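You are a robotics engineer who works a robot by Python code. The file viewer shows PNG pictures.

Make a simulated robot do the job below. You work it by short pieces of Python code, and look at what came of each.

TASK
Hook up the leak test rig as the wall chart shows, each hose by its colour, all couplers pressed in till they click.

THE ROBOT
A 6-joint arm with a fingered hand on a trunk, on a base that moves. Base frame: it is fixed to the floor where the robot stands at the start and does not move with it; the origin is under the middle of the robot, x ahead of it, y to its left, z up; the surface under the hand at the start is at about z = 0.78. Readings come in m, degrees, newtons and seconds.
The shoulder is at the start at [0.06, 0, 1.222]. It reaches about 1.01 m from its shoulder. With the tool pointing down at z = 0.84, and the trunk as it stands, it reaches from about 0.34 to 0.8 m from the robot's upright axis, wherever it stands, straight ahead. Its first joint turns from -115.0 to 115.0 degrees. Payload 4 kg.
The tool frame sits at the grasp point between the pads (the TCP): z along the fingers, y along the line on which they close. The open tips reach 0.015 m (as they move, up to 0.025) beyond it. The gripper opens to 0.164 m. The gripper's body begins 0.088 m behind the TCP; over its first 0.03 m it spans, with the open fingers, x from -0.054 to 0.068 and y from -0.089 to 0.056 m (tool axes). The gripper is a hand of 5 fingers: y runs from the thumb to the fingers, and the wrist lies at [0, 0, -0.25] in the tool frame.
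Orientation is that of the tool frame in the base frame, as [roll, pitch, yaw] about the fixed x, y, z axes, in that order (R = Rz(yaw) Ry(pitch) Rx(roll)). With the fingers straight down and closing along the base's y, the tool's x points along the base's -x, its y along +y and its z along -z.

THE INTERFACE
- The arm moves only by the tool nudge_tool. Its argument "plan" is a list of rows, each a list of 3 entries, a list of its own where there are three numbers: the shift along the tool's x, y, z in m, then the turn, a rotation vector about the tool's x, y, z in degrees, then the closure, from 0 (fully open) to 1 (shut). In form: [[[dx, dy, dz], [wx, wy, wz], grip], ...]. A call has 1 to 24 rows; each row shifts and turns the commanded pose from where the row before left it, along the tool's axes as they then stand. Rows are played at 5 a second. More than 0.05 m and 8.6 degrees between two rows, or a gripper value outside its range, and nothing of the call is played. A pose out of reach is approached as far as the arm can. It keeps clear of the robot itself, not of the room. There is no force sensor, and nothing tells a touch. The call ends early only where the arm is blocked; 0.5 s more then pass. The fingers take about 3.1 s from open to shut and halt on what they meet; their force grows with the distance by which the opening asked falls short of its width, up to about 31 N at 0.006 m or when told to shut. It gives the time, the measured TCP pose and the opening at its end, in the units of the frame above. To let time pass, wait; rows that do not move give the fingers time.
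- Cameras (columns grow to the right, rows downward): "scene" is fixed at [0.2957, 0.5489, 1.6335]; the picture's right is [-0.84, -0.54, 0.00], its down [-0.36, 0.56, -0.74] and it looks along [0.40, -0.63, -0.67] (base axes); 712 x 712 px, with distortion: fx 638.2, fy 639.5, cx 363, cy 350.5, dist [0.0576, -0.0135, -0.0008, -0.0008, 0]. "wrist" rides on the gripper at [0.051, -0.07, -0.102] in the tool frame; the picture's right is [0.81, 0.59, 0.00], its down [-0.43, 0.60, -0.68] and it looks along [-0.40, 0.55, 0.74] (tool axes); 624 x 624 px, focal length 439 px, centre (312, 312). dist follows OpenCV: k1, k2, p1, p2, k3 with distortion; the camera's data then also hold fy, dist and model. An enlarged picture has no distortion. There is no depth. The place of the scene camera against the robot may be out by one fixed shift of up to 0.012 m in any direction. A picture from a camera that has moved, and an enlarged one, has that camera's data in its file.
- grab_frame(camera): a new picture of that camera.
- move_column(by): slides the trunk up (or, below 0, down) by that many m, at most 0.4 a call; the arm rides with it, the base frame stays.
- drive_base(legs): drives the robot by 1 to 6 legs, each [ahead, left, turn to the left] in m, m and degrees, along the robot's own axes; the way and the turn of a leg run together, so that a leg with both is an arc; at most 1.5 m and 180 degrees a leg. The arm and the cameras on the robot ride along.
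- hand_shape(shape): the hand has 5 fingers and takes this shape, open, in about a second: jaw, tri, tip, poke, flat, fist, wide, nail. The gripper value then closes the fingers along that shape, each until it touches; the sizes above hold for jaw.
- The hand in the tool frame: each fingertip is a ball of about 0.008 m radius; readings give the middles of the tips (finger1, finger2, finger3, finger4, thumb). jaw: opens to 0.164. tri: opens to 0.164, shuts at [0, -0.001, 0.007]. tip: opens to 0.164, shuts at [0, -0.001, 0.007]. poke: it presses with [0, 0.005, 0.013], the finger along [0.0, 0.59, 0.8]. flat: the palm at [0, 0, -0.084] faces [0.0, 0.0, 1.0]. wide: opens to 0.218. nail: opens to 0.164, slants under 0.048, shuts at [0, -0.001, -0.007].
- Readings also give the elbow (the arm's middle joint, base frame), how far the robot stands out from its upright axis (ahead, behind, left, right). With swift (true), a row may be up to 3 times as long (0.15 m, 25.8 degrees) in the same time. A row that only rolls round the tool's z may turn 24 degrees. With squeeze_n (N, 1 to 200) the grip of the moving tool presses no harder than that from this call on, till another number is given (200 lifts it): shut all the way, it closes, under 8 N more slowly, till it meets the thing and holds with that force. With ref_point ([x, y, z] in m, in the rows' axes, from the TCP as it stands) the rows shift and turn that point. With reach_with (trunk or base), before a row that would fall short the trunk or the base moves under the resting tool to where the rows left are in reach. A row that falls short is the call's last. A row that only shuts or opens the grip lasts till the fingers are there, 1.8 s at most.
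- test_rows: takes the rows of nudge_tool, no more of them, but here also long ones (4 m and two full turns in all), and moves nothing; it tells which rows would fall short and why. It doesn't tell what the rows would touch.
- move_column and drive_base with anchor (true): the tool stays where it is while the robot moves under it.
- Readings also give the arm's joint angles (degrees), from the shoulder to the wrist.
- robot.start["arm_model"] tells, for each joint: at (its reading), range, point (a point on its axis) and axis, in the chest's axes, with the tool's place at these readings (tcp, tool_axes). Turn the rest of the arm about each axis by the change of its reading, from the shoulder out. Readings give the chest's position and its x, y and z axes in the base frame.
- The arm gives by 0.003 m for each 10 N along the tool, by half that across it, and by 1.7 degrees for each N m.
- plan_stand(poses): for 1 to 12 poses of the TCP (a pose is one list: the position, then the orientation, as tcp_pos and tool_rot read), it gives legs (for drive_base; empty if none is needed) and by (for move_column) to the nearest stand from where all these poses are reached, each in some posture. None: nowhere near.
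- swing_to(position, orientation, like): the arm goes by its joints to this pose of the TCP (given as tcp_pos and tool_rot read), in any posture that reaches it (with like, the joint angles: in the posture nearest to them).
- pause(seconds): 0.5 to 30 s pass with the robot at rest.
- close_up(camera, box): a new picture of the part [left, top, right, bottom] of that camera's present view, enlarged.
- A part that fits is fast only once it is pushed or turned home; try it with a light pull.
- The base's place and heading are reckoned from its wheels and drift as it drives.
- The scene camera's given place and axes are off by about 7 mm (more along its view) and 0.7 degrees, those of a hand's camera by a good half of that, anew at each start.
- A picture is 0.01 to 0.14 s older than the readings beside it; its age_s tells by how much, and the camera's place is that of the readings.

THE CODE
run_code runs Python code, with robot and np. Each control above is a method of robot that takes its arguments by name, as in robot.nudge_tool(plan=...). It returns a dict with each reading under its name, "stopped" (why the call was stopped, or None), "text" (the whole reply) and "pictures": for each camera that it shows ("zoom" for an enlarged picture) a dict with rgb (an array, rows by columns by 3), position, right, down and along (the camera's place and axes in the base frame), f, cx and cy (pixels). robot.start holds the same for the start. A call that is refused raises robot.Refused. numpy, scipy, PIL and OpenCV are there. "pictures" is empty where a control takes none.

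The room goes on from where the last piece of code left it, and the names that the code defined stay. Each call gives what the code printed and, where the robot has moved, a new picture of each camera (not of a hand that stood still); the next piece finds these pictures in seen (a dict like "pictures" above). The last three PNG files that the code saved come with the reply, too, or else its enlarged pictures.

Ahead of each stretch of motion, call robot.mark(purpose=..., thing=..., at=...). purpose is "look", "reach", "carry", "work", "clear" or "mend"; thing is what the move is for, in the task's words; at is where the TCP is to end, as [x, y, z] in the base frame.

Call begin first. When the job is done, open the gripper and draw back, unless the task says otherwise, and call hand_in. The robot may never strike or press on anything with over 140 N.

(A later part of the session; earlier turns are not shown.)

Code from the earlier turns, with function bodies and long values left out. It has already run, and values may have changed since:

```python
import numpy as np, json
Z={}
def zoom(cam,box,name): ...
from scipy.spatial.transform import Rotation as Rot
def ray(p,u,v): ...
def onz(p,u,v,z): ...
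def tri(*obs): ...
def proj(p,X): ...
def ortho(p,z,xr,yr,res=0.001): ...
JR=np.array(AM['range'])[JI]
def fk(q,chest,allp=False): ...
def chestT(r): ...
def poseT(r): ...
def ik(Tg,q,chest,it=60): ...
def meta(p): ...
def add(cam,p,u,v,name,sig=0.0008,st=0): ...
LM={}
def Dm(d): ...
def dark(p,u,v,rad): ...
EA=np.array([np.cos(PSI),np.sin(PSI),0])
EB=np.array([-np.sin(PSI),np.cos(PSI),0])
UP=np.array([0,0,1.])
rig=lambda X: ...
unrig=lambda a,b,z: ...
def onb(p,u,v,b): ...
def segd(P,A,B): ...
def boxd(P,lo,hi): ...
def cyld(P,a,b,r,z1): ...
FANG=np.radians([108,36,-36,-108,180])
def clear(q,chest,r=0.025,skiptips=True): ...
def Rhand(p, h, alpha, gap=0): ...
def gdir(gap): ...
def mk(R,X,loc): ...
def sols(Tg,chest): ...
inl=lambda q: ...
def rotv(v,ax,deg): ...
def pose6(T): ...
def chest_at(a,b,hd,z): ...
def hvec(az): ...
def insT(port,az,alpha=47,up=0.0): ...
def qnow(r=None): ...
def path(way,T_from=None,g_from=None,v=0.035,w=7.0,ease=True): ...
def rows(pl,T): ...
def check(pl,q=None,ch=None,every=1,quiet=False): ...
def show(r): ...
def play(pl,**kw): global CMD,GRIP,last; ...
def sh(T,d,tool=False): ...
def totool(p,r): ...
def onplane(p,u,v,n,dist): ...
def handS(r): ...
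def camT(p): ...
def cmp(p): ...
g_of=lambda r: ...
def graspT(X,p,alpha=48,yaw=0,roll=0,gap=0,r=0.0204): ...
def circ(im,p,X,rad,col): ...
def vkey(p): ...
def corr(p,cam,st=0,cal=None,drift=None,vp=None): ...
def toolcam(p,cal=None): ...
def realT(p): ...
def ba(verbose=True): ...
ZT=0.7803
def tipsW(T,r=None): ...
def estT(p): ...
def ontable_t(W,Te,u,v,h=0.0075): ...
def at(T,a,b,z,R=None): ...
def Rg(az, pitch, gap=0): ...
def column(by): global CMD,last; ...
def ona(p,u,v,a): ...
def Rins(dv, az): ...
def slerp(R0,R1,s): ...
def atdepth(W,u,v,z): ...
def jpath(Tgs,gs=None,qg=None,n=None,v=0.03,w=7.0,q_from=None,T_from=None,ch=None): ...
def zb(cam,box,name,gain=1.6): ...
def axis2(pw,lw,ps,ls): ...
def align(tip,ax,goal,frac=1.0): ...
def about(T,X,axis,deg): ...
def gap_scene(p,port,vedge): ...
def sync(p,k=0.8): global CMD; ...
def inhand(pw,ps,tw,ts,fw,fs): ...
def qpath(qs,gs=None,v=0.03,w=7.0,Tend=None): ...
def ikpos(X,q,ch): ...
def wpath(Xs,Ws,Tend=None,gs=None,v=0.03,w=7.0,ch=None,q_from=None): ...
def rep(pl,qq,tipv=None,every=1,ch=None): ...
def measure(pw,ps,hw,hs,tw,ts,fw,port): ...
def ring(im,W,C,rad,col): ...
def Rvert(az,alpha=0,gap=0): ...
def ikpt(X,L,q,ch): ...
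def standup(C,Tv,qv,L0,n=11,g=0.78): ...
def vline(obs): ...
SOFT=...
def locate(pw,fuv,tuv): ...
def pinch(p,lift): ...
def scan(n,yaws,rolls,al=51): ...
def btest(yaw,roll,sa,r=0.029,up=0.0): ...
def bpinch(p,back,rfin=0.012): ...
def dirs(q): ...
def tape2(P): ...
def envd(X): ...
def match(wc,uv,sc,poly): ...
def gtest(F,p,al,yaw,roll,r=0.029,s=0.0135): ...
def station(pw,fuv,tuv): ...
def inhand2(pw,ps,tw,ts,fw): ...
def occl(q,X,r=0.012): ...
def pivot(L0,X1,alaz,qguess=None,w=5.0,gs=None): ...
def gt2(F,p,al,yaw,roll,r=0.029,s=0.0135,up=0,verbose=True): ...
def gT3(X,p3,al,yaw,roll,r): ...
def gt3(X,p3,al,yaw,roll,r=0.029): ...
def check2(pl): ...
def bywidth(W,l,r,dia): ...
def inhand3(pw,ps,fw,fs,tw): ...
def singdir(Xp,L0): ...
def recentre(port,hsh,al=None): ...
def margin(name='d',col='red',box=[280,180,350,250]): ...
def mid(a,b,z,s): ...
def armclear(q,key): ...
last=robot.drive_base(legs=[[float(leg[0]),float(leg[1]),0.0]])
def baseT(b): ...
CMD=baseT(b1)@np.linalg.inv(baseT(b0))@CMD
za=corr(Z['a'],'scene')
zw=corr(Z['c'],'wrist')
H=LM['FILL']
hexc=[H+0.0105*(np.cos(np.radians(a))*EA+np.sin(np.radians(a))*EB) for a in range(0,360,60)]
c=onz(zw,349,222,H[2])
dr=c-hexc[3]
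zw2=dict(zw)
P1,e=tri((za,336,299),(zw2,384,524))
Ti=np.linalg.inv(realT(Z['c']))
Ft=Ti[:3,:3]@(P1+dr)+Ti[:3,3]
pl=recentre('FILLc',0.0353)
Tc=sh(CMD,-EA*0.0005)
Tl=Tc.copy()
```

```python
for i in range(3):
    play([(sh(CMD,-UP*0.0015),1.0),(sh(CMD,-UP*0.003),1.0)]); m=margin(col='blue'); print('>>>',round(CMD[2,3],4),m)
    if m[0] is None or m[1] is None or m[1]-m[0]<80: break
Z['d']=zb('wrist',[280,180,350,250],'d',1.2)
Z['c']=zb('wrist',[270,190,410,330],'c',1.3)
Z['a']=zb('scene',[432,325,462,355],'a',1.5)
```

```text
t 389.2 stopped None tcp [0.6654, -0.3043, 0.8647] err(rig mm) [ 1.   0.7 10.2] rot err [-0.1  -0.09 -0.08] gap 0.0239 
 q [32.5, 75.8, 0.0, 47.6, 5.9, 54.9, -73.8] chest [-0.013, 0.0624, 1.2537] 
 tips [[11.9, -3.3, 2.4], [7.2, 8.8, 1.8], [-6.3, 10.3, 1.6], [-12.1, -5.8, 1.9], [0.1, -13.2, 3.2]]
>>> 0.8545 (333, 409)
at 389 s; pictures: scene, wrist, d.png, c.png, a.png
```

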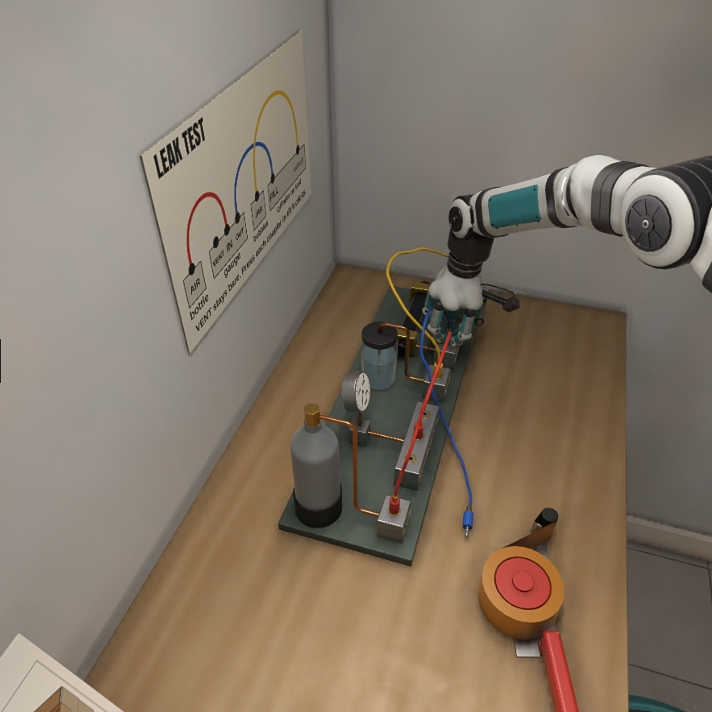

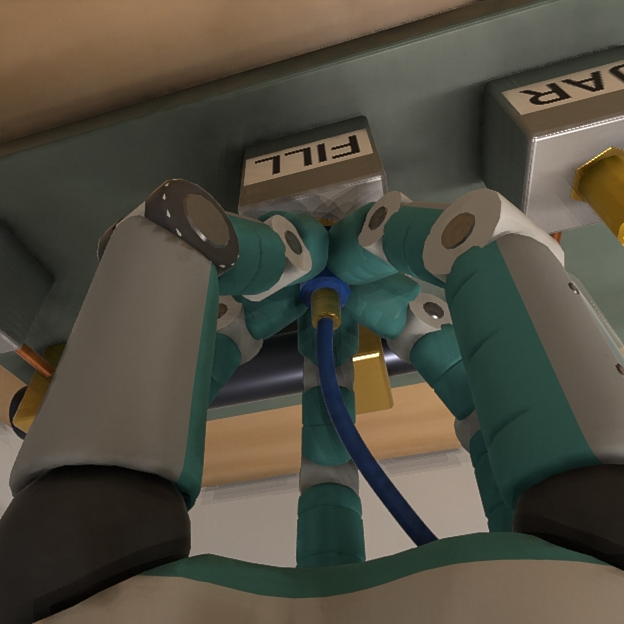

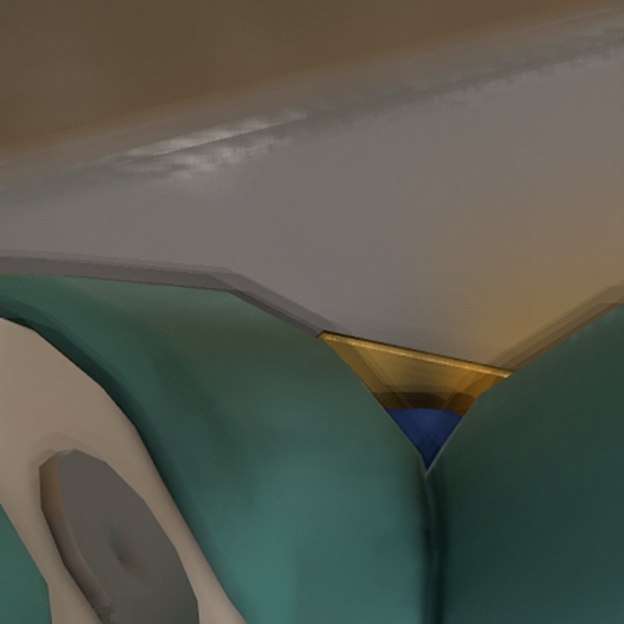

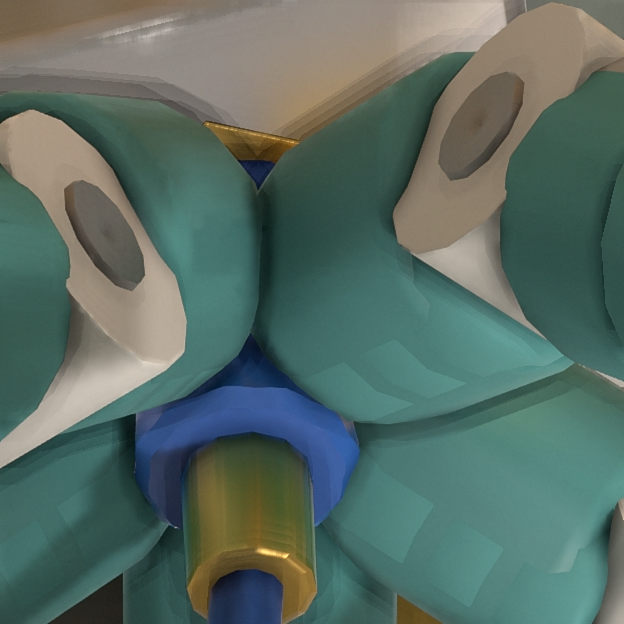

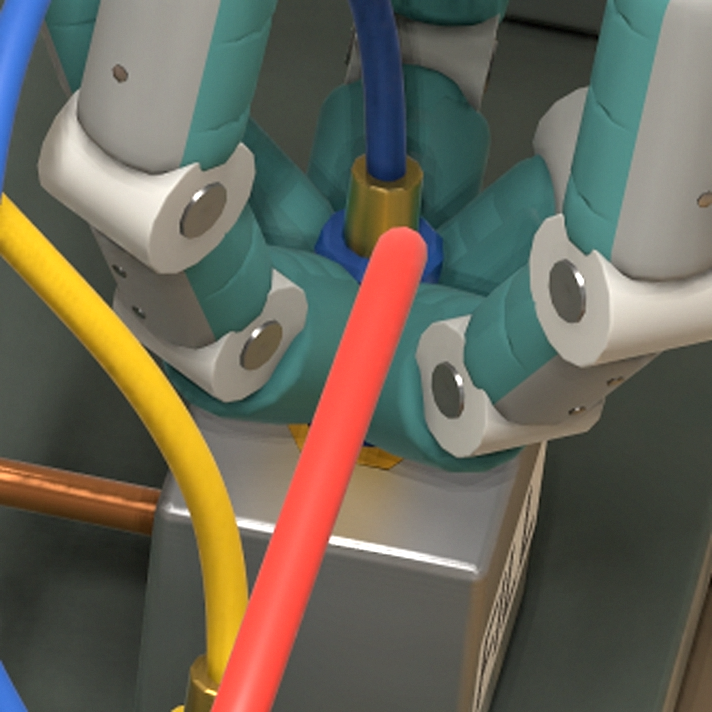

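```python
play([(sh(CMD,-UP*0.0025),1.0)]); m=margin(col='blue'); print('>>>',round(CMD[2,3],4),m)
zs=last['tcp_pos'][2]; Tc=CMD.copy(); D=0.8635-Tc[2,3]
play([(sh(Tc,UP*D*f),1.0) for f in (0.3,0.7,1.0)]); m=margin(col='blue'); print('>>>',round(CMD[2,3],4),m)
play([(sh(CMD,UP*0.002),1.0)]); m=margin(col='blue'); print('>>>',round(CMD[2,3],4),m)
Z['d']=zb('wrist',[280,180,350,250],'d',1.2)
Z['a']=zb('scene',[432,325,462,355],'a',1.5); cmp(Z['d'])
```

```text
t 389.6 stopped None tcp [0.6653, -0.3043, 0.8644] err(rig mm) [ 0.9  0.7 12.4] rot err [-0.2  -0.2   0.01] gap 0.0241 
 q [32.5, 75.8, 0.0, 47.7, 5.9, 54.7, -73.8] chest [-0.0136, 0.0626, 1.2538] 
 tips [[11.9, -3.3, 2.4], [7.2, 8.8, 1.8], [-6.3, 10.3, 1.6], [-10.9, -4.4, 2.9], [0.1, -13.2, 3.2]]
>>> 0.852 (340, 414)
t 390.4 stopped None tcp [0.6651, -0.3041, 0.865] err(rig mm) [0.8 1.  1.5] rot err [-0.1   0.02 -0.17] gap 0.0241 
 q [32.5, 75.3, 0.0, 48.3, 5.9, 54.7, -73.8] chest [-0.0113, 0.0604, 1.2532] 
 tips [[11.9, -3.3, 2.4], [7.2, 8.8, 1.8], [-6.3, 10.3, 1.6], [-10.9, -4.4, 2.9], [0.1, -13.2, 3.2]]
>>> 0.8635 (337, 409)
t 391.3 stopped None tcp [0.6652, -0.3028, 0.8653] err(rig mm) [ 1.3  2.2 -0.2] rot err [-0.1   0.02 -0.17] gap 0.0242 
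 q [32.5, 74.9, 0.0, 48.9, 6.0, 54.5, -73.9] chest [-0.0104, 0.0601, 1.2541] 
 tips [[11.9, -3.3, 2.4], [7.2, 8.8, 1.8], [-6.3, 9.6, 2.8], [-10.9, -4.4, 2.9], [0.1, -13.2, 3.2]]
>>> 0.8655 (339, 408)
cam-derived err (rig mm) [ 1.7  1.2 -0.7] [-0.18 -0.   -0.09]  fk err [0.4 0.6 0.3]
at 391 s; pictures: scene, wrist, d.png, a.png
```

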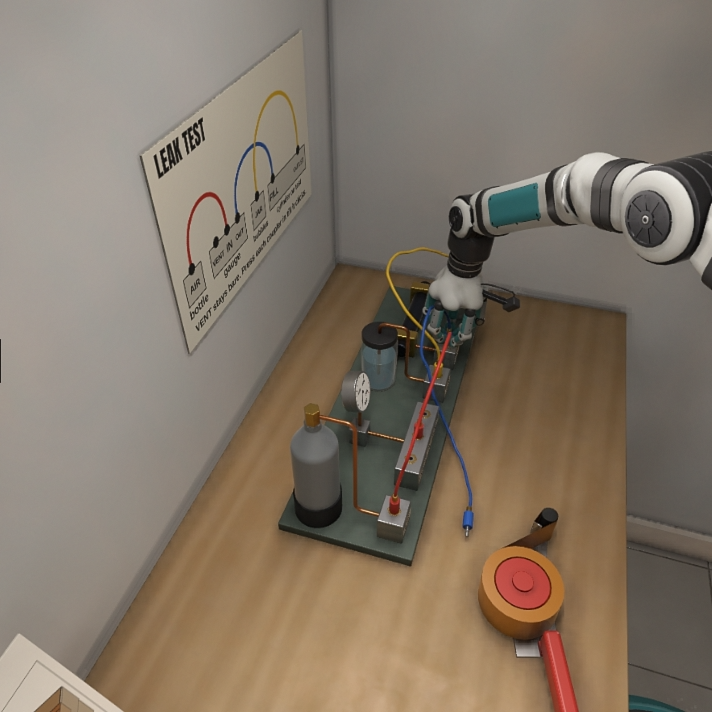

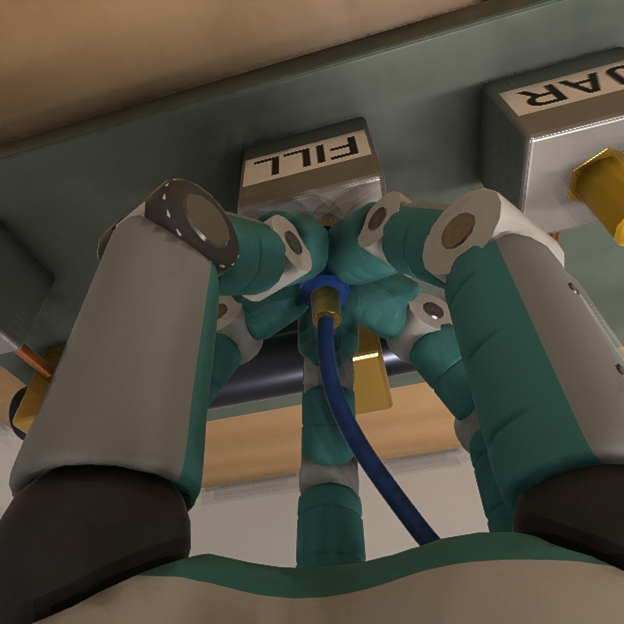

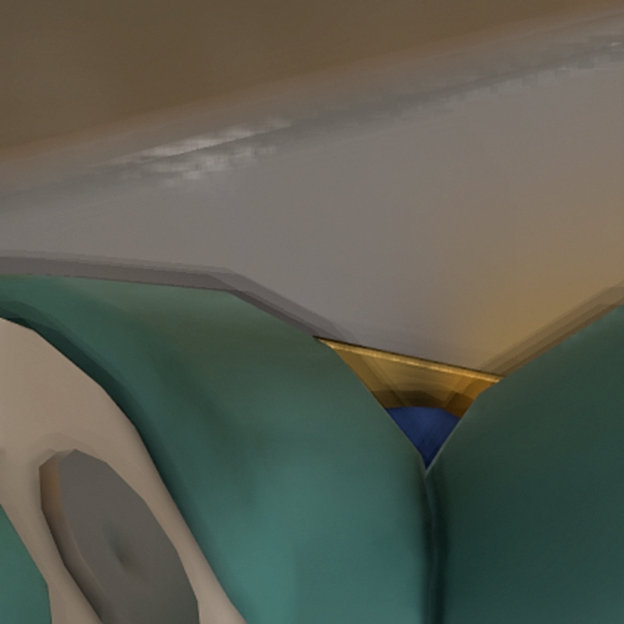

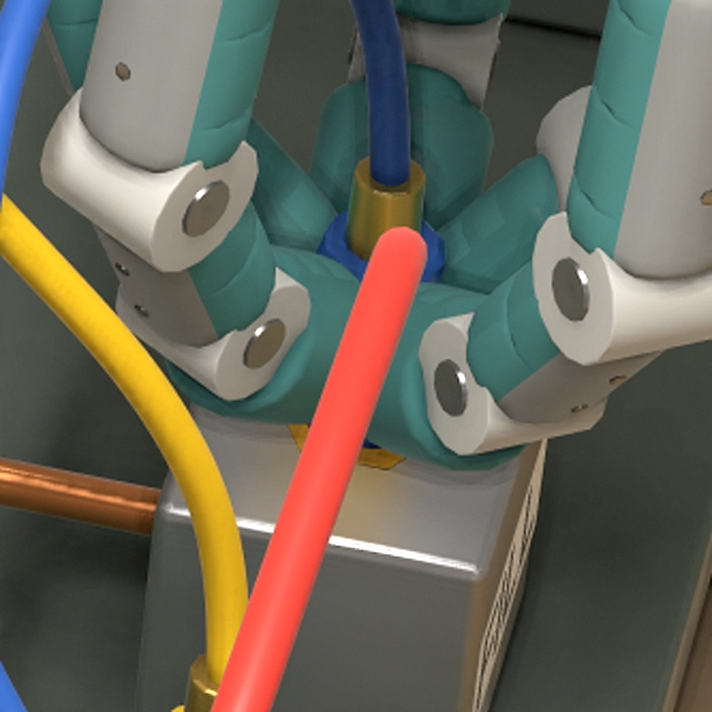

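```python
play([(sh(CMD,UP*0.0017),1.0)]); m=margin(col='blue'); print('>>>',round(CMD[2,3],4),m)
if m[1]-m[0]<80:
    Tc=sh(CMD,-UP*0.002); G1=g_of(0.029); yb=Tc[:3,1].copy(); yb[2]=0; yb/=np.linalg.norm(yb)
    Ta=sh(Tc,UP*0.032-yb*0.004); Tb=sh(Tc,UP*0.075-yb*0.06); Td=at(Tc,0.455,-0.42,0.99,Rvert(30,0))
    robot.mark(purpose='clear',thing='blue coupler in FILL',at=np.round(Td[:3,3],3).tolist())
    pl=[(Tc,0.93),(Tc,0.83),(Tc,G1)]+path([(Ta,G1),(Tb,G1),(Td,G1)],T_from=Tc,g_from=G1,v=0.025,w=7)
    q,w_=check(pl,every=3)
    play(pl)
    Z['a']=zb('scene',[380,290,540,450],'a',1.3)
    Z['b']=zb('scene',[435,485,505,555],'b',1.3)
```

```text
t 391.7 stopped None tcp [0.6652, -0.3029, 0.8654] err(rig mm) [ 1.2  2.1 -1.8] rot err [-0.1   0.11 -0.16] gap 0.0242 
 q [32.6, 74.9, 0.0, 48.9, 6.0, 54.6, -73.9] chest [-0.0102, 0.0601, 1.2541] 
 tips [[11.9, -3.0, 4.5], [7.2, 8.8, 1.8], [-6.3, 9.6, 2.8], [-10.9, -4.4, 2.9], [0.1, -13.2, 3.2]]
>>> 0.8672 (338, 406)
0 [ 0.554 -0.478  0.865] [ 32  75  49   6  55 -74]   (0.001, 'yellow', 'link')
3 [ 0.553 -0.478  0.878] [ 33  73  50   6  55 -74]   (0.003, 'yellow', 'link')
6 [ 0.511 -0.498  0.932] [ 36  65  58   6  56 -77]   (0.031, 'yellow', 'palm')
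9 [ 0.476 -0.491  0.961] [ 38  57  68   4  53 -63]   (0.062, 'yellow', 'f')
12 [ 0.456 -0.465  0.982] [ 37  50  78   2  51 -41]   (0.065, 'yellow', 'f')
15 [ 0.455 -0.42   0.99 ] [ 34  45  86   0  49 -20]   (0.058, 'yellow', 'f')
t 395.7 stopped None tcp [0.5541, -0.2759, 0.9892] err(rig mm) [ 0.6  1.  -0.8] rot err [ 0.1  -0.1  -0.07] gap 0.0422 
 q [33.9, 45.1, 0.0, 86.0, -0.1, 48.9, -19.9] chest [-0.0112, 0.0608, 1.2542] 
 tips [[28.6, -8.5, 5.4], [17.3, 24.2, 5.8], [-17.0, 24.3, 7.7], [-27.7, -8.6, 7.6], [-0.1, -29.4, 6.8]]
at 396 s; pictures: scene, wrist, d.png, a.png, b.png
```

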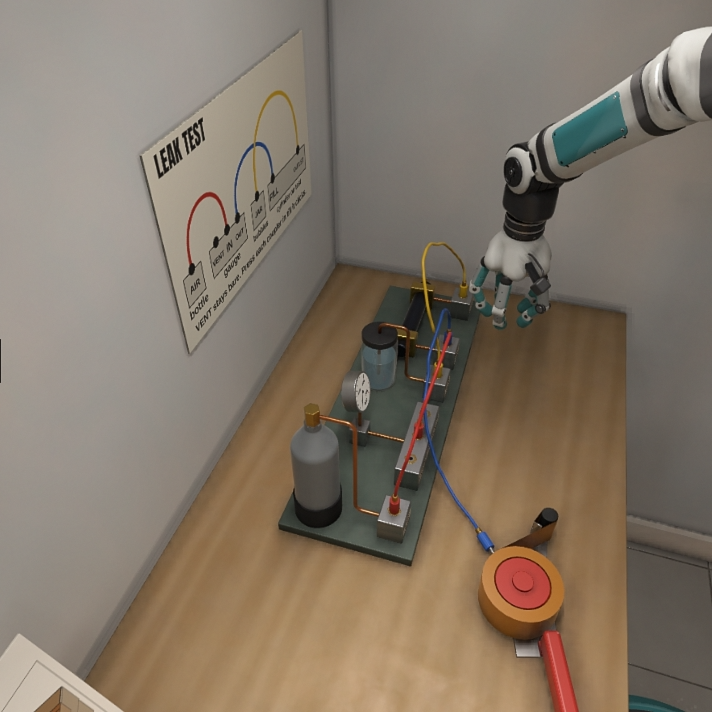

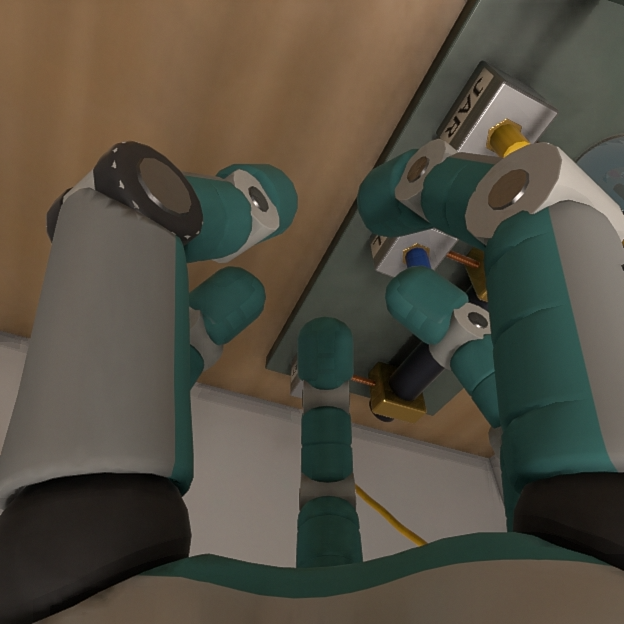

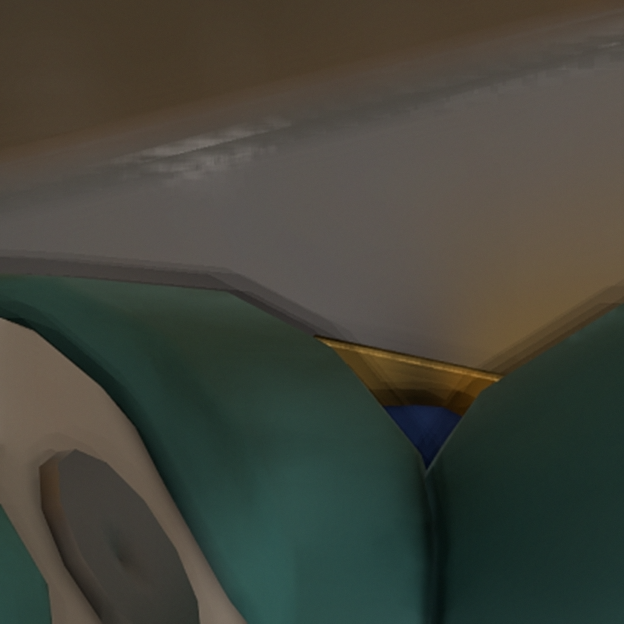

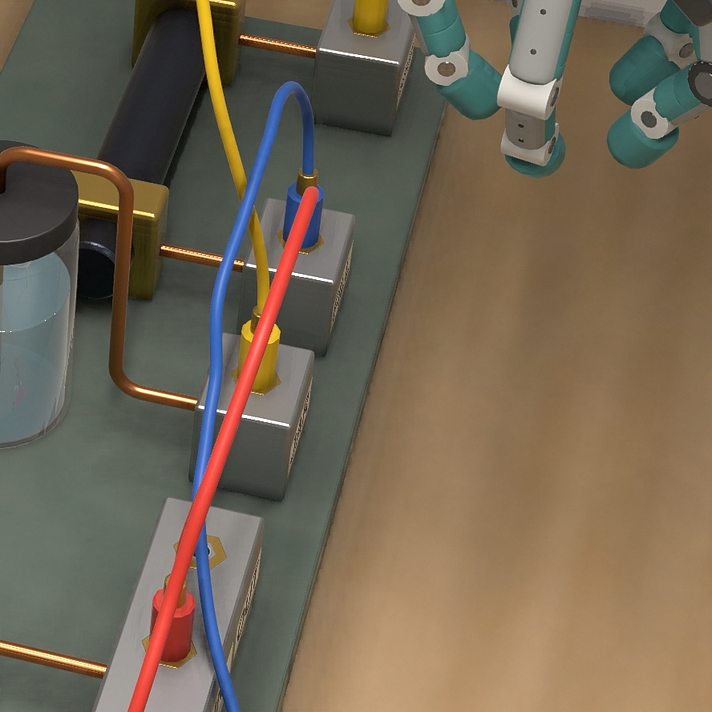

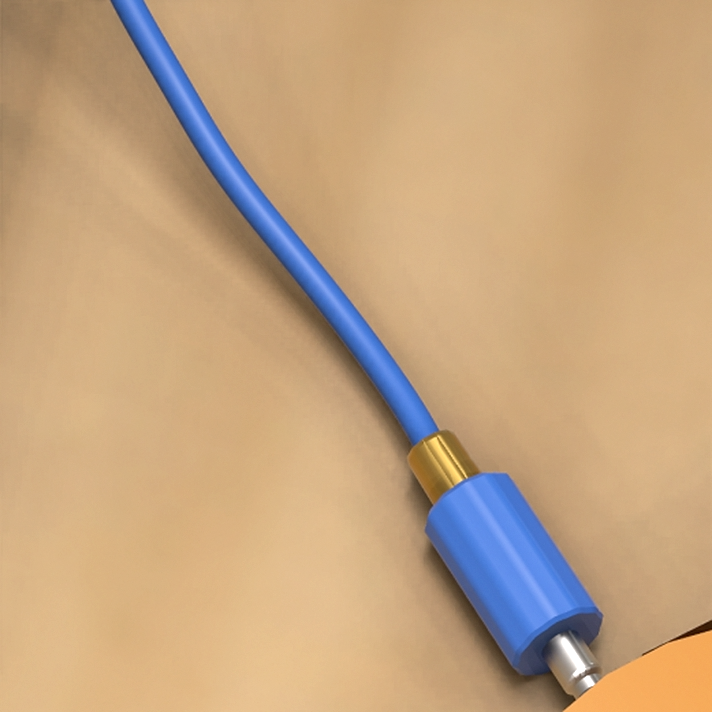

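```python
zb('scene',[400,440,560,600],'b0',1.3)
zb('scene',[455,505,525,575],'b1',1.3)
p=robot.grab_frame(camera='scene')
from PIL import Image
Image.fromarray(p['pictures']['scene']['rgb']).save('scene_now.png')
```

```text
at 396 s; pictures: b0.png, b1.png, scene_now.png
```

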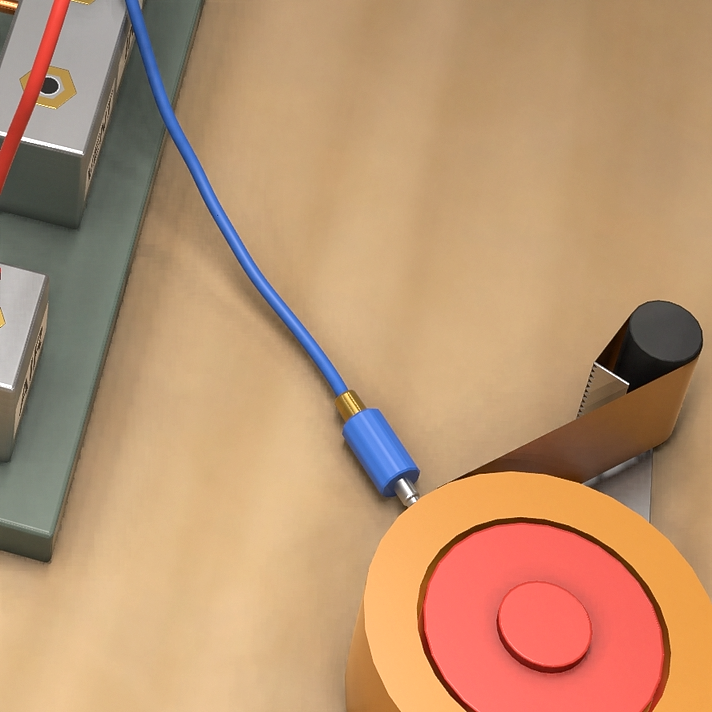

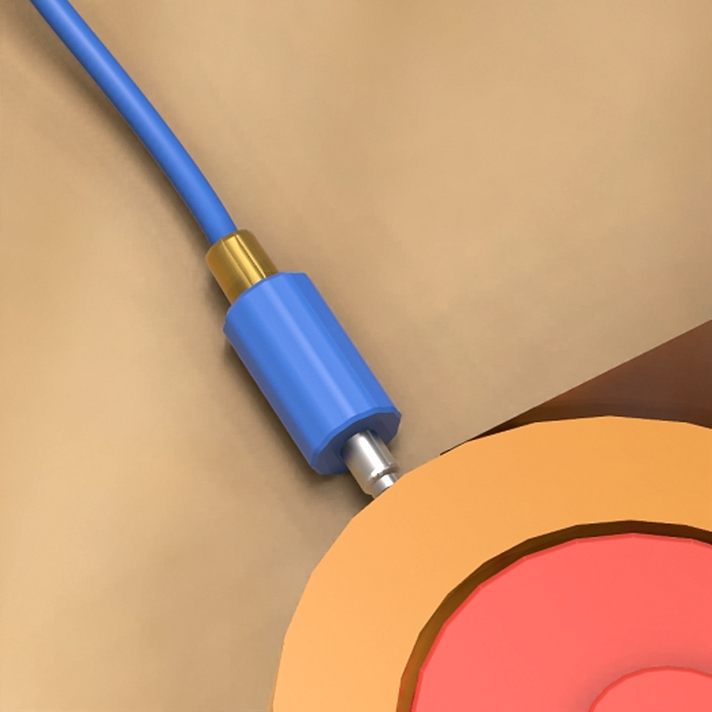

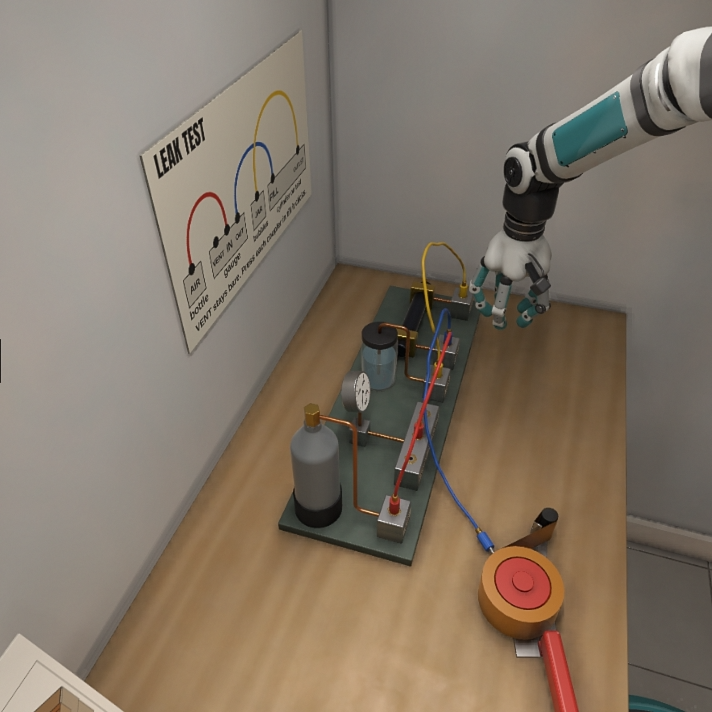

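```python
sc=corr(Z['b1'],'scene'); s0=corr(Z['b0'],'scene')
Fb=onz(sc,227,243,ZT+0.0075); Sf=onz(sc,360,443,ZT+0.0075); Sb=onz(sc,262,305,ZT+0.0075)
print('ferrule end',rig(Fb),'sleeve back',rig(Sb),'sleeve front',rig(Sf),np.linalg.norm(Sf-Fb))
pb=Sf-Fb; pb[2]=0; pb/=np.linalg.norm(pb); print(rig(pb), 'az',np.degrees(np.arctan2(pb@EA,-pb@EB))%360)
print('tip',rig(Sf+pb*0.016))
# tape gun outline
for z in (0.84,0.85,0.86):
    print(z,'roll top centre',rig(onz(s0,538,620,z)),'far edge',rig(onz(s0,510,472,z)),'left edge',rig(onz(s0,365,600,z)),'roller top',rig(onz(s0,665,335,z)),'tape top near roll',rig(onz(s0,590,410,z)))
print('plate',rig(onz(s0,652,450,ZT+0.003)),rig(onz(s0,652,520,ZT+0.003)))
print('blade',rig(onz(s0,595,362,0.84)),rig(onz(s0,630,385,0.84)), rig(onz(s0,578,417,0.80)))
print('roll side bottom', rig(onz(s0,345,690,ZT+0.005)))
print(FANG, np.degrees(FANG), JR)
print(last['text'])
```

```text
ferrule end [ 0.4343 -0.1284  0.7878] sleeve back [ 0.4276 -0.1194  0.7878] sleeve front [ 0.4101 -0.1006  0.7878] 0.036844887195150146
[-0.6574  0.7535  0.    ] az 221.10498327871375
tip [ 0.3996 -0.0886  0.7878]
0.84 roll top centre [ 0.3657 -0.0327  0.84  ] far edge [ 0.38   -0.0808  0.84  ] left edge [ 0.4168 -0.0238  0.84  ] roller top [ 0.3375 -0.1468  0.84  ] tape top near roll [ 0.3582 -0.1109  0.84  ]
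0.85 roll top centre [ 0.3667 -0.0266  0.85  ] far edge [ 0.3808 -0.0742  0.85  ] left edge [ 0.4171 -0.0179  0.85  ] roller top [ 0.3389 -0.1393  0.85  ] tape top near roll [ 0.3593 -0.1039  0.85  ]
0.86 roll top centre [ 0.3676 -0.0206  0.86  ] far edge [ 0.3816 -0.0675  0.86  ] left edge [ 0.4174 -0.0119  0.86  ] roller top [ 0.3402 -0.1319  0.86  ] tape top near roll [ 0.3603 -0.0969  0.86  ]
plate [ 0.3305 -0.1412  0.7833] [ 0.3282 -0.1144  0.7833]
blade [ 0.3585 -0.1296  0.84  ] [ 0.3468 -0.1242  0.84  ] [ 0.3576 -0.1351  0.8   ]
roll side bottom [ 0.4162 -0.0237  0.7853]
[ 1.885   0.6283 -0.6283 -1.885   3.1416] [ 108.   36.  -36. -108.  180.] [[-112.  112.]
 [ -18.  155.]
 [   2.  147.]
 [-164.  164.]
 [ -81.   81.]
 [-172.  172.]]
time_s: 395.7
tcp_pos: [0.5541, -0.2759, 0.9892]
tool_rot: [-179.9, 0.1, 76.2]
finger_gap: 0.0422
shape: jaw
fingertips: [[0.0286, -0.0085, 0.0054], [0.0173, 0.0242, 0.0058], [-0.017, 0.0243, 0.0077], [-0.0277, -0.0086, 0.0076], [-0.0001, -0.0294, 0.0068]]
joint angles: [33.9, 45.1, 0.0, 86.0, -0.1, 48.9, -19.9]
elbow: [0.2779, -0.0921, 1.4775]
joints allow a turn about the tool's z of: [190.0, -150.0]
trunk travel left (down, up): [-0.783, 0.207]
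robot x, y, heading: [-0.0139, 0.0632, 0.3]
stands out: [0.635, 0.337, 0.308, 0.405]
chest position: [-0.0112, 0.0608, 1.2542]
chest axes: [[1.0, 0.0037, -0.0017], [-0.0037, 1.0, 0.0003], [0.0017, -0.0003, 1.0]]
at 396 s; pictures: none, as the robot has not moved
```

```python
ch=chestT(last)
print({k:np.round(np.array(v),3).tolist() for k,v in SOFT.items()})
def tape2(P):
    band=np.min([segd(P,np.array([0.405,-0.058,z]),np.array([0.35,-0.135,z])) for z in (0.79,0.81,0.83,0.85)],axis=0)-0.002
    return np.minimum(np.minimum(np.minimum(cyld(P,0.366,-0.025,0.053,0.86),cyld(P,0.339,-0.139,0.014,0.86)),boxd(P,[0.30,-0.14,0.78],[0.36,0.17,0.84])),band)
def gt4(al,yaw,roll,r=0.029,up=0):
    X=Fb+pb*0.0125; X[2]=ZT+0.0072+up+0.588*r*np.sin(np.radians(abs(roll))); Tg=graspT(X,pb,al,yaw,roll,0,r)
    q,e=ik(Tg,[30,40,100,20,60,0],ch,100)
    T,pts,axs=fk(q,ch,True);H=handS(r);Xs=H[:,:3]@T[:3,:3].T+T[:3,3]; rad=H[:,3]
    fa=np.array([pts[4]-axs[3]*s for s in np.arange(0.05,0.42,0.04)]); Xs=np.vstack([Xs,fa]); rad=np.r_[rad,np.linspace(0.048,0.065,len(fa))]
    D=envd(Xs)
    d={k:(float(round((D[k]-rad).min(),4)),int((D[k]-rad).argmin())) for k in ('blocks','tape','red','gauge')}
    print(al,yaw,roll,np.round(q),round(e,4),inl(q),d,'wrist',np.round(rig(pts[4]),3)); return Tg,q
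for al,yaw,roll in [(51,0,0),(51,-4,0),(51,0,5),(51,0,-5),(55,0,0),(55,-3,3),(55,-3,-3),(58,0,0),(58,-3,0),(62,0,0),(65,0,0)]: gt4(al,yaw,roll)
p=robot.grab_frame(camera='wrist'); Z['wn']=p['pictures']['wrist']; Image.fromarray(Z['wn']['rgb']).save('wn.png')
zb('scene',[350,280,510,440],'s1',1.3)
zb('scene',[350,380,510,540],'s2',1.3)
```

```text
{'yellow': [[0.556, -0.386, 0.85], [0.56, -0.386, 0.92], [0.578, -0.395, 0.99], [0.592, -0.45, 1.05], [0.592, -0.56, 1.05], [0.57, -0.63, 0.97], [0.556, -0.636, 0.85]], 'red': [[0.556, -0.086, 0.85], [0.553, -0.088, 0.93], [0.543, -0.1, 1.02], [0.535, -0.135, 1.08], [0.535, -0.19, 1.08], [0.543, -0.225, 1.02], [0.553, -0.234, 0.93], [0.556, -0.236, 0.85]]}
51 0 0 [15. 67. 91. 13. 61.  8.] 0.0 True {'blocks': (0.0341, 20), 'tape': (0.0036, 17), 'red': (-0.0352, 23), 'gauge': (0.0784, 23)} wrist [ 0.52  -0.227  1.001]
51 -4 0 [16. 66. 91. 15. 60.  9.] 0.0 True {'blocks': (0.0363, 20), 'tape': (0.0043, 17), 'red': (-0.0269, 23), 'gauge': (0.0858, 23)} wrist [ 0.512 -0.233  1.001]
51 0 5 [13. 67. 89. 10. 62. 14.] 0.0 True {'blocks': (0.0297, 20), 'tape': (0.0042, 17), 'red': (-0.0438, 23), 'gauge': (0.0655, 23)} wrist [ 0.534 -0.214  1.002]
51 0 -5 [17. 66. 92. 16. 60.  2.] 0.0 True {'blocks': (0.04, 20), 'tape': (0.0021, 17), 'red': (-0.0193, 23), 'gauge': (0.092, 23)} wrist [ 0.506 -0.239  1.002]
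55 0 0 [14. 64. 95. 13. 56.  8.] 0.0 True {'blocks': (0.0401, 20), 'tape': (0.0019, 17), 'red': (-0.0247, 23), 'gauge': (0.0911, 23)} wrist [ 0.51  -0.215  1.011]
55 -3 3 [14. 64. 94. 12. 56. 13.] 0.0 True {'blocks': (0.0386, 20), 'tape': (0.0025, 17), 'red': (-0.0275, 23), 'gauge': (0.0876, 23)} wrist [ 0.514 -0.212  1.011]
55 -3 -3 [16. 64. 96. 17. 54.  5.] 0.0 True {'blocks': (0.0451, 20), 'tape': (0.0012, 17), 'red': (-0.012, 23), 'gauge': (0.1048, 23)} wrist [ 0.496 -0.227  1.011]
58 0 0 [14. 62. 97. 13. 51.  8.] 0.0 True {'blocks': (0.0447, 20), 'tape': (-0.0001, 17), 'red': (-0.0166, 23), 'gauge': (0.1007, 23)} wrist [ 0.502 -0.206  1.017]
58 -3 0 [14. 62. 98. 14. 51.  9.] 0.0 True {'blocks': (0.0458, 20), 'tape': (0.0003, 17), 'red': (-0.0133, 23), 'gauge': (0.1051, 23)} wrist [ 0.498 -0.21   1.017]
62 0 0 [ 13.  60. 101.  13.  46.   9.] 0.0 True {'blocks': (0.05, 6), 'tape': (-0.0048, 17), 'red': (-0.0054, 23), 'gauge': (0.1137, 23)} wrist [ 0.492 -0.194  1.025]
65 0 0 [ 13.  59. 104.  13.  42.   9.] 0.0 True {'blocks': (0.0507, 6), 'tape': (-0.0084, 17), 'red': (0.0036, 23), 'gauge': (0.1238, 23)} wrist [ 0.483 -0.184  1.03 ]
at 396 s; pictures: wn.png, s1.png, s2.png
```

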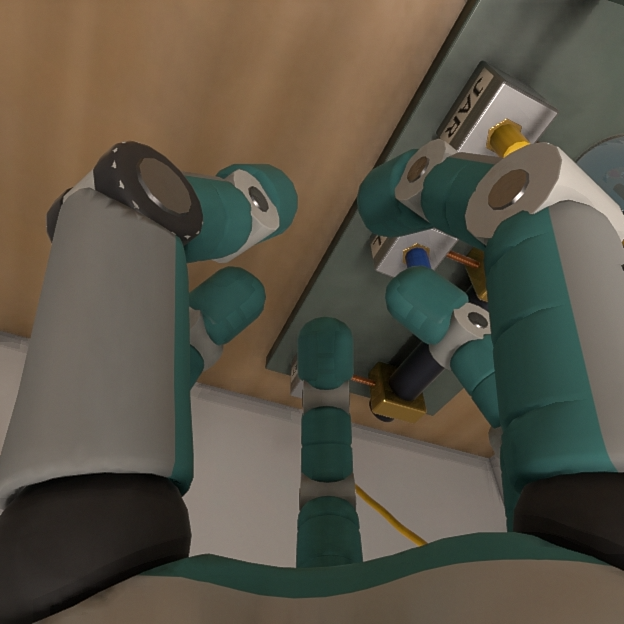

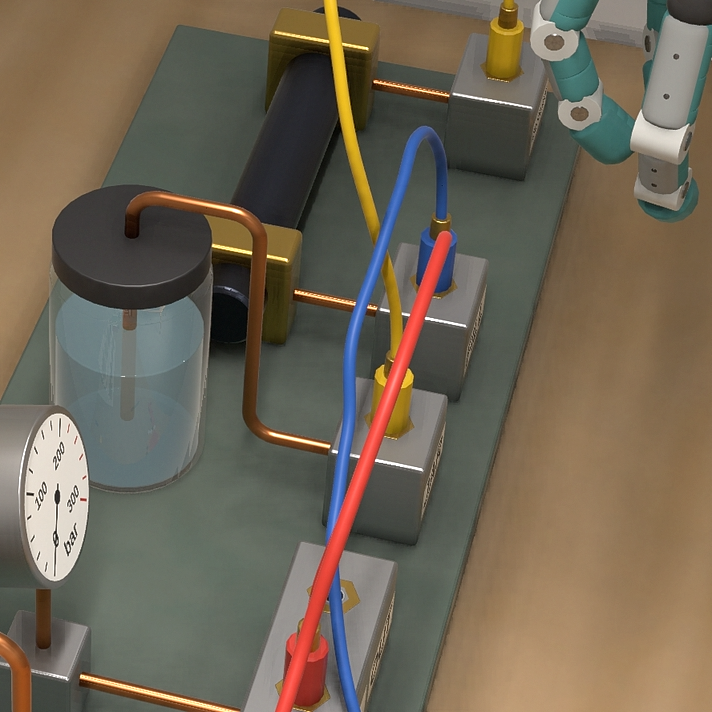

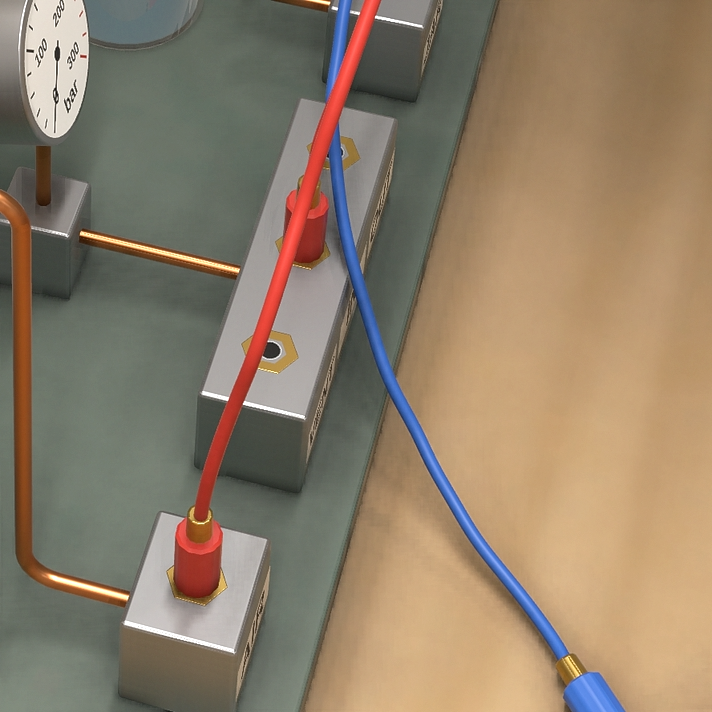

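```python
def check3(pl,keys=('blocks','board','tape','red','yellow'),q=None):
    q=qnow() if q is None else q
    for i,(T,g) in enumerate(pl):
        q,e=ik(T,q,ch,50); T2,pts,axs=fk(q,ch,True); H=handS(max(0.01,0.09-0.082*g)); Xs=H[:,:3]@T[:3,:3].T+T[:3,3]; rad=H[:,3].copy(); rad[23]=0.046
        fa=np.array([pts[4]-axs[3]*s for s in np.arange(0.05,0.42,0.04)]); Xs=np.vstack([Xs,fa]); rad=np.r_[rad,np.linspace(0.042,0.06,len(fa))]
        D=envd(Xs); print(i,np.round(rig(T[:3,3]),3),np.round(q).astype(int),'' if inl(q) and e<1e-3 else 'BAD',{k:(float(round((D[k]-rad).min(),3)),int((D[k]-rad).argmin())) for k in keys})
Tg,qg=gt4(52,-2,0)
Th=sh(Tg,UP*0.024)
Tm=np.eye(4); Tm[:3,:3]=Rg(214,66); Tm[:3,3]=unrig(0.425,-0.20,0.895)
pl=jpath([Tm,Th],gs=[G1,G1],v=0.03)
check3(pl)
```

```text
52 -2 0 [15. 66. 92. 14. 59.  9.] 0.0 True {'blocks': (0.0366, 20), 'tape': (0.0033, 17), 'red': (-0.0293, 23), 'gauge': (0.0851, 23)} wrist [ 0.514 -0.227  1.004]
0 [ 0.454 -0.407  0.983] [ 33  45  87   0  49 -17]  {'blocks': (0.135, 4), 'board': (0.174, 4), 'tape': (0.27, 17), 'red': (0.132, 2), 'yellow': (0.057, 6)}
1 [ 0.451 -0.381  0.97 ] [ 32  45  89   1  49 -13]  {'blocks': (0.123, 4), 'board': (0.16, 4), 'tape': (0.241, 17), 'red': (0.111, 2), 'yellow': (0.057, 6)}
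2 [ 0.447 -0.354  0.957] [31 45 92  2 50 -8]  {'blocks': (0.113, 4), 'board': (0.148, 4), 'tape': (0.212, 17), 'red': (0.093, 2), 'yellow': (0.061, 6)}
3 [ 0.443 -0.328  0.945] [30 46 94  3 50 -4]  {'blocks': (0.107, 4), 'board': (0.137, 4), 'tape': (0.184, 16), 'red': (0.077, 2), 'yellow': (0.071, 6)}
4 [ 0.438 -0.301  0.933] [28 46 95  4 51  0]  {'blocks': (0.098, 4), 'board': (0.127, 4), 'tape': (0.155, 16), 'red': (0.066, 2), 'yellow': (0.084, 6)}
5 [ 0.433 -0.274  0.922] [27 47 97  5 51  4]  {'blocks': (0.093, 5), 'board': (0.118, 4), 'tape': (0.128, 16), 'red': (0.06, 20), 'yellow': (0.1, 6)}
6 [ 0.428 -0.246  0.911] [25 48 99  7 52  8]  {'blocks': (0.087, 5), 'board': (0.111, 4), 'tape': (0.102, 16), 'red': (0.049, 20), 'yellow': (0.118, 20)}
7 [ 0.425 -0.219  0.901] [24 49 99  8 53 11]  {'blocks': (0.081, 5), 'board': (0.104, 4), 'tape': (0.08, 16), 'red': (0.042, 20), 'yellow': (0.131, 20)}
8 [ 0.425 -0.191  0.891] [ 21  50 100   9  54  11]  {'blocks': (0.072, 6), 'board': (0.095, 5), 'tape': (0.064, 16), 'red': (0.032, 22), 'yellow': (0.138, 22)}
9 [ 0.424 -0.165  0.877] [20 53 99 11 56 11]  {'blocks': (0.059, 6), 'board': (0.082, 5), 'tape': (0.045, 12), 'red': (0.017, 22), 'yellow': (0.14, 23)}
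10 [ 0.42  -0.141  0.86 ] [18 56 98 12 57 11]  {'blocks': (0.049, 6), 'board': (0.069, 5), 'tape': (0.029, 16), 'red': (0.009, 23), 'yellow': (0.135, 23)}
11 [ 0.417 -0.118  0.841] [16 60 96 13 59 10]  {'blocks': (0.047, 6), 'board': (0.05, 6), 'tape': (0.009, 16), 'red': (-0.013, 23), 'yellow': (0.133, 23)}
12 [ 0.417 -0.108  0.831] [15 62 94 14 60  9]  {'blocks': (0.049, 7), 'board': (0.041, 6), 'tape': (0.004, 16), 'red': (-0.021, 23), 'yellow': (0.134, 23)}
at 396 s; pictures: none, as the robot has not moved
```

```python
Th=sh(Tg,UP*0.022-pb*0.005)
pl=jpath([Tm,Th],gs=[G1,G1],v=0.028)
robot.mark(purpose='reach',thing='second blue coupler',at=Tg[:3,3].tolist())
play(pl)
zb('wrist',[220,150,460,390],'w',1.3)
zb('scene',[430,470,550,590],'s',1.3)
```

```text
t 399.6 stopped None tcp [0.4357, 0.0097, 0.8294] err(rig mm) [ 1.1 -0.4  0.6] rot err [ 0.2  -0.02 -0.19] gap 0.0422 
 q [15.5, 62.8, 0.0, 93.2, 13.6, 61.0, 8.7] chest [-0.0114, 0.0616, 1.2546] 
 tips [[28.6, -8.5, 5.4], [17.3, 24.2, 5.8], [-17.0, 24.3, 7.7], [-27.7, -8.6, 7.6], [-0.1, -29.4, 6.8]]
at 400 s; pictures: scene, wrist, w.png, s.png
```

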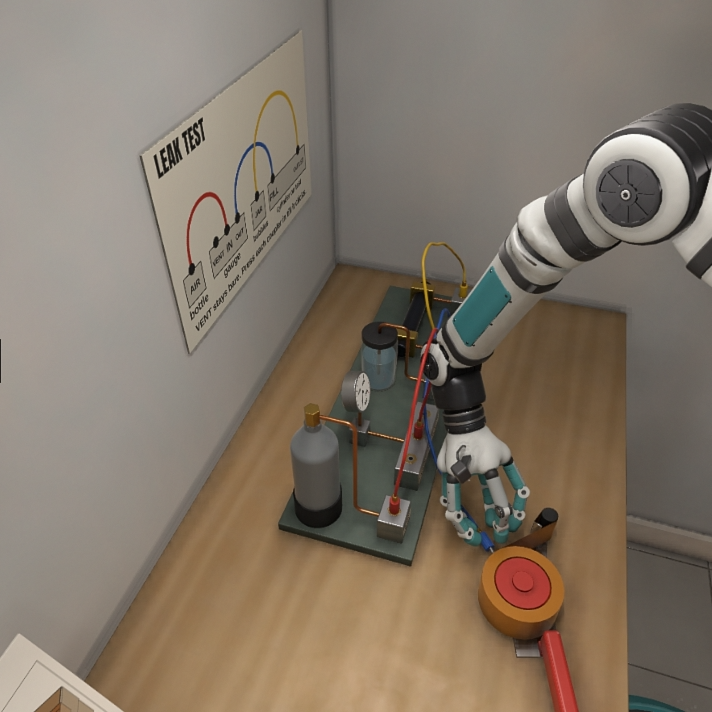

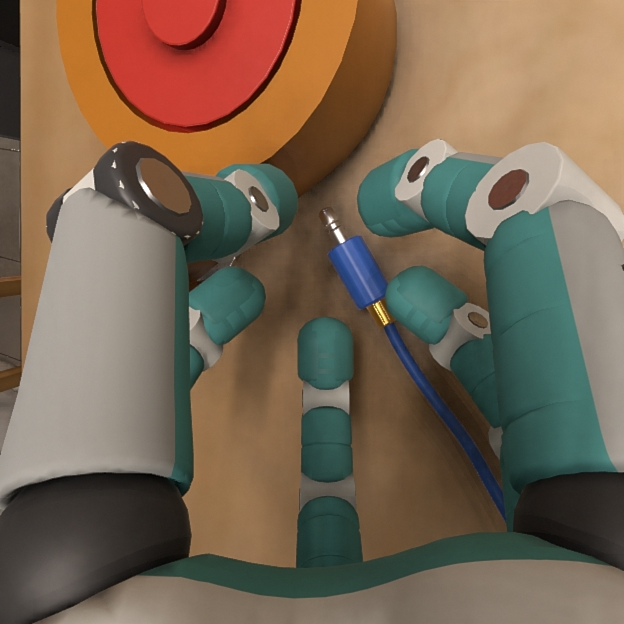

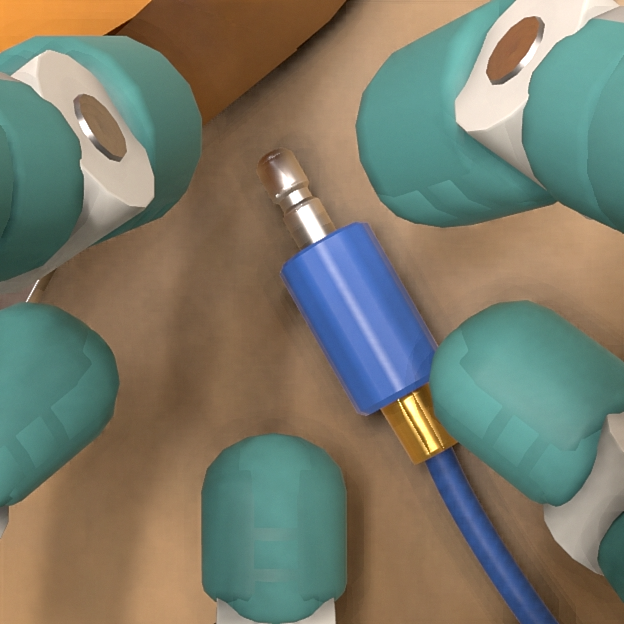

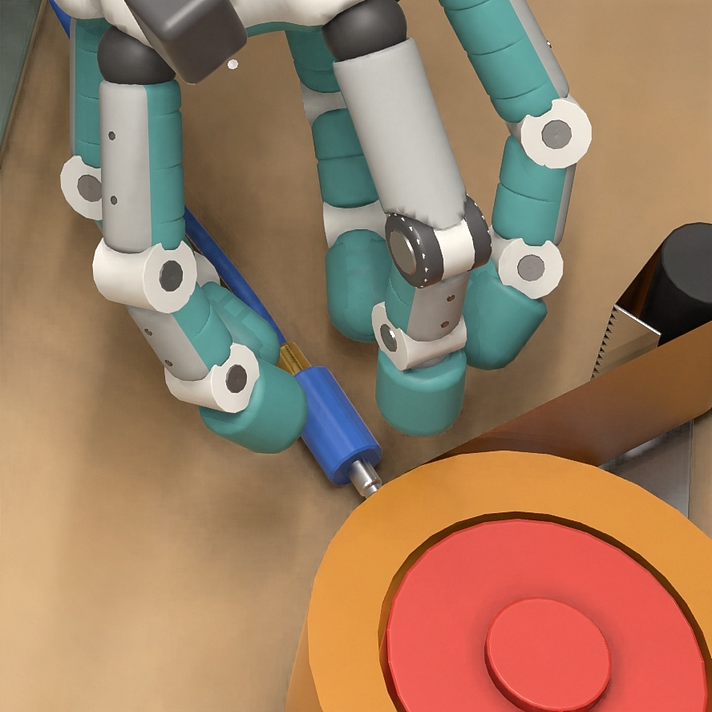

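```python
F,p=locate(Z['w'],(437,453),(272,153))
print('az',np.degrees(np.arctan2(p@EA,-p@EB))%360)
print(rig(Fb),rig(F))
X=F+p*0.0125; X[2]=ZT+0.0072
Tg=graspT(X,p,51.5,0,0,0,0.029)
print(rig(Tg[:3,3]-CMD[:3,3])*1000, np.degrees(Rot.from_matrix(CMD[:3,:3].T@Tg[:3,:3]).as_rotvec()))
Tm=sh(Tg,UP*0.010)
pl=path([(Tm,G1),(Tg,G1)],v=0.008)
check3(pl)
```

```text
in tool [-0.0004  0.0435  0.0186] [-0.0013  0.0022  0.0509] len 0.052532032548006695
[ 0.4344 -0.1298  0.7878] [-0.6446  0.7645  0.    ]
az 220.13762295485836
[ 0.4343 -0.1284  0.7878] [ 0.4344 -0.1298  0.7878]
[ -3.2796   2.6723 -22.3001] [ 0.4574 -0.5876 -0.7255]
0 [ 0.419 -0.111  0.826] [15 63 93 14 61  9]  {'blocks': (0.044, 20), 'board': (0.036, 6), 'tape': (0.008, 16), 'red': (-0.024, 23), 'yellow': (0.129, 23)}
1 [ 0.417 -0.109  0.818] [15 65 92 13 61  8]  {'blocks': (0.041, 20), 'board': (0.032, 6), 'tape': (0.003, 16), 'red': (-0.023, 23), 'yellow': (0.129, 23)}
2 [ 0.417 -0.109  0.811] [15 66 91 13 60  8]  {'blocks': (0.037, 20), 'board': (0.028, 6), 'tape': (0.003, 17), 'red': (-0.023, 23), 'yellow': (0.127, 23)}
3 [ 0.417 -0.109  0.807] [15 66 91 13 60  8]  {'blocks': (0.035, 20), 'board': (0.027, 6), 'tape': (0.004, 17), 'red': (-0.023, 23), 'yellow': (0.126, 23)}
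at 400 s; pictures: none, as the robot has not moved
```

```python
play(pl)
zb('wrist',[220,150,460,390],'w',1.3)
zb('scene',[430,470,550,590],'s',1.3)
```

```text
t 400.8 stopped None tcp [0.4323, 0.012, 0.8082] err(rig mm) [1.6 0.5 1.2] rot err [ 0.1   0.06 -0.09] gap 0.0422 
 q [15.2, 66.1, 0.0, 91.1, 13.6, 60.4, 8.0] chest [-0.0115, 0.0616, 1.2547] 
 tips [[28.6, -8.5, 5.4], [17.1, 23.3, 5.4], [-17.3, 22.2, 5.8], [-27.7, -8.6, 7.6], [-0.1, -29.4, 6.8]]
at 401 s; pictures: scene, wrist, w.png, s.png
```

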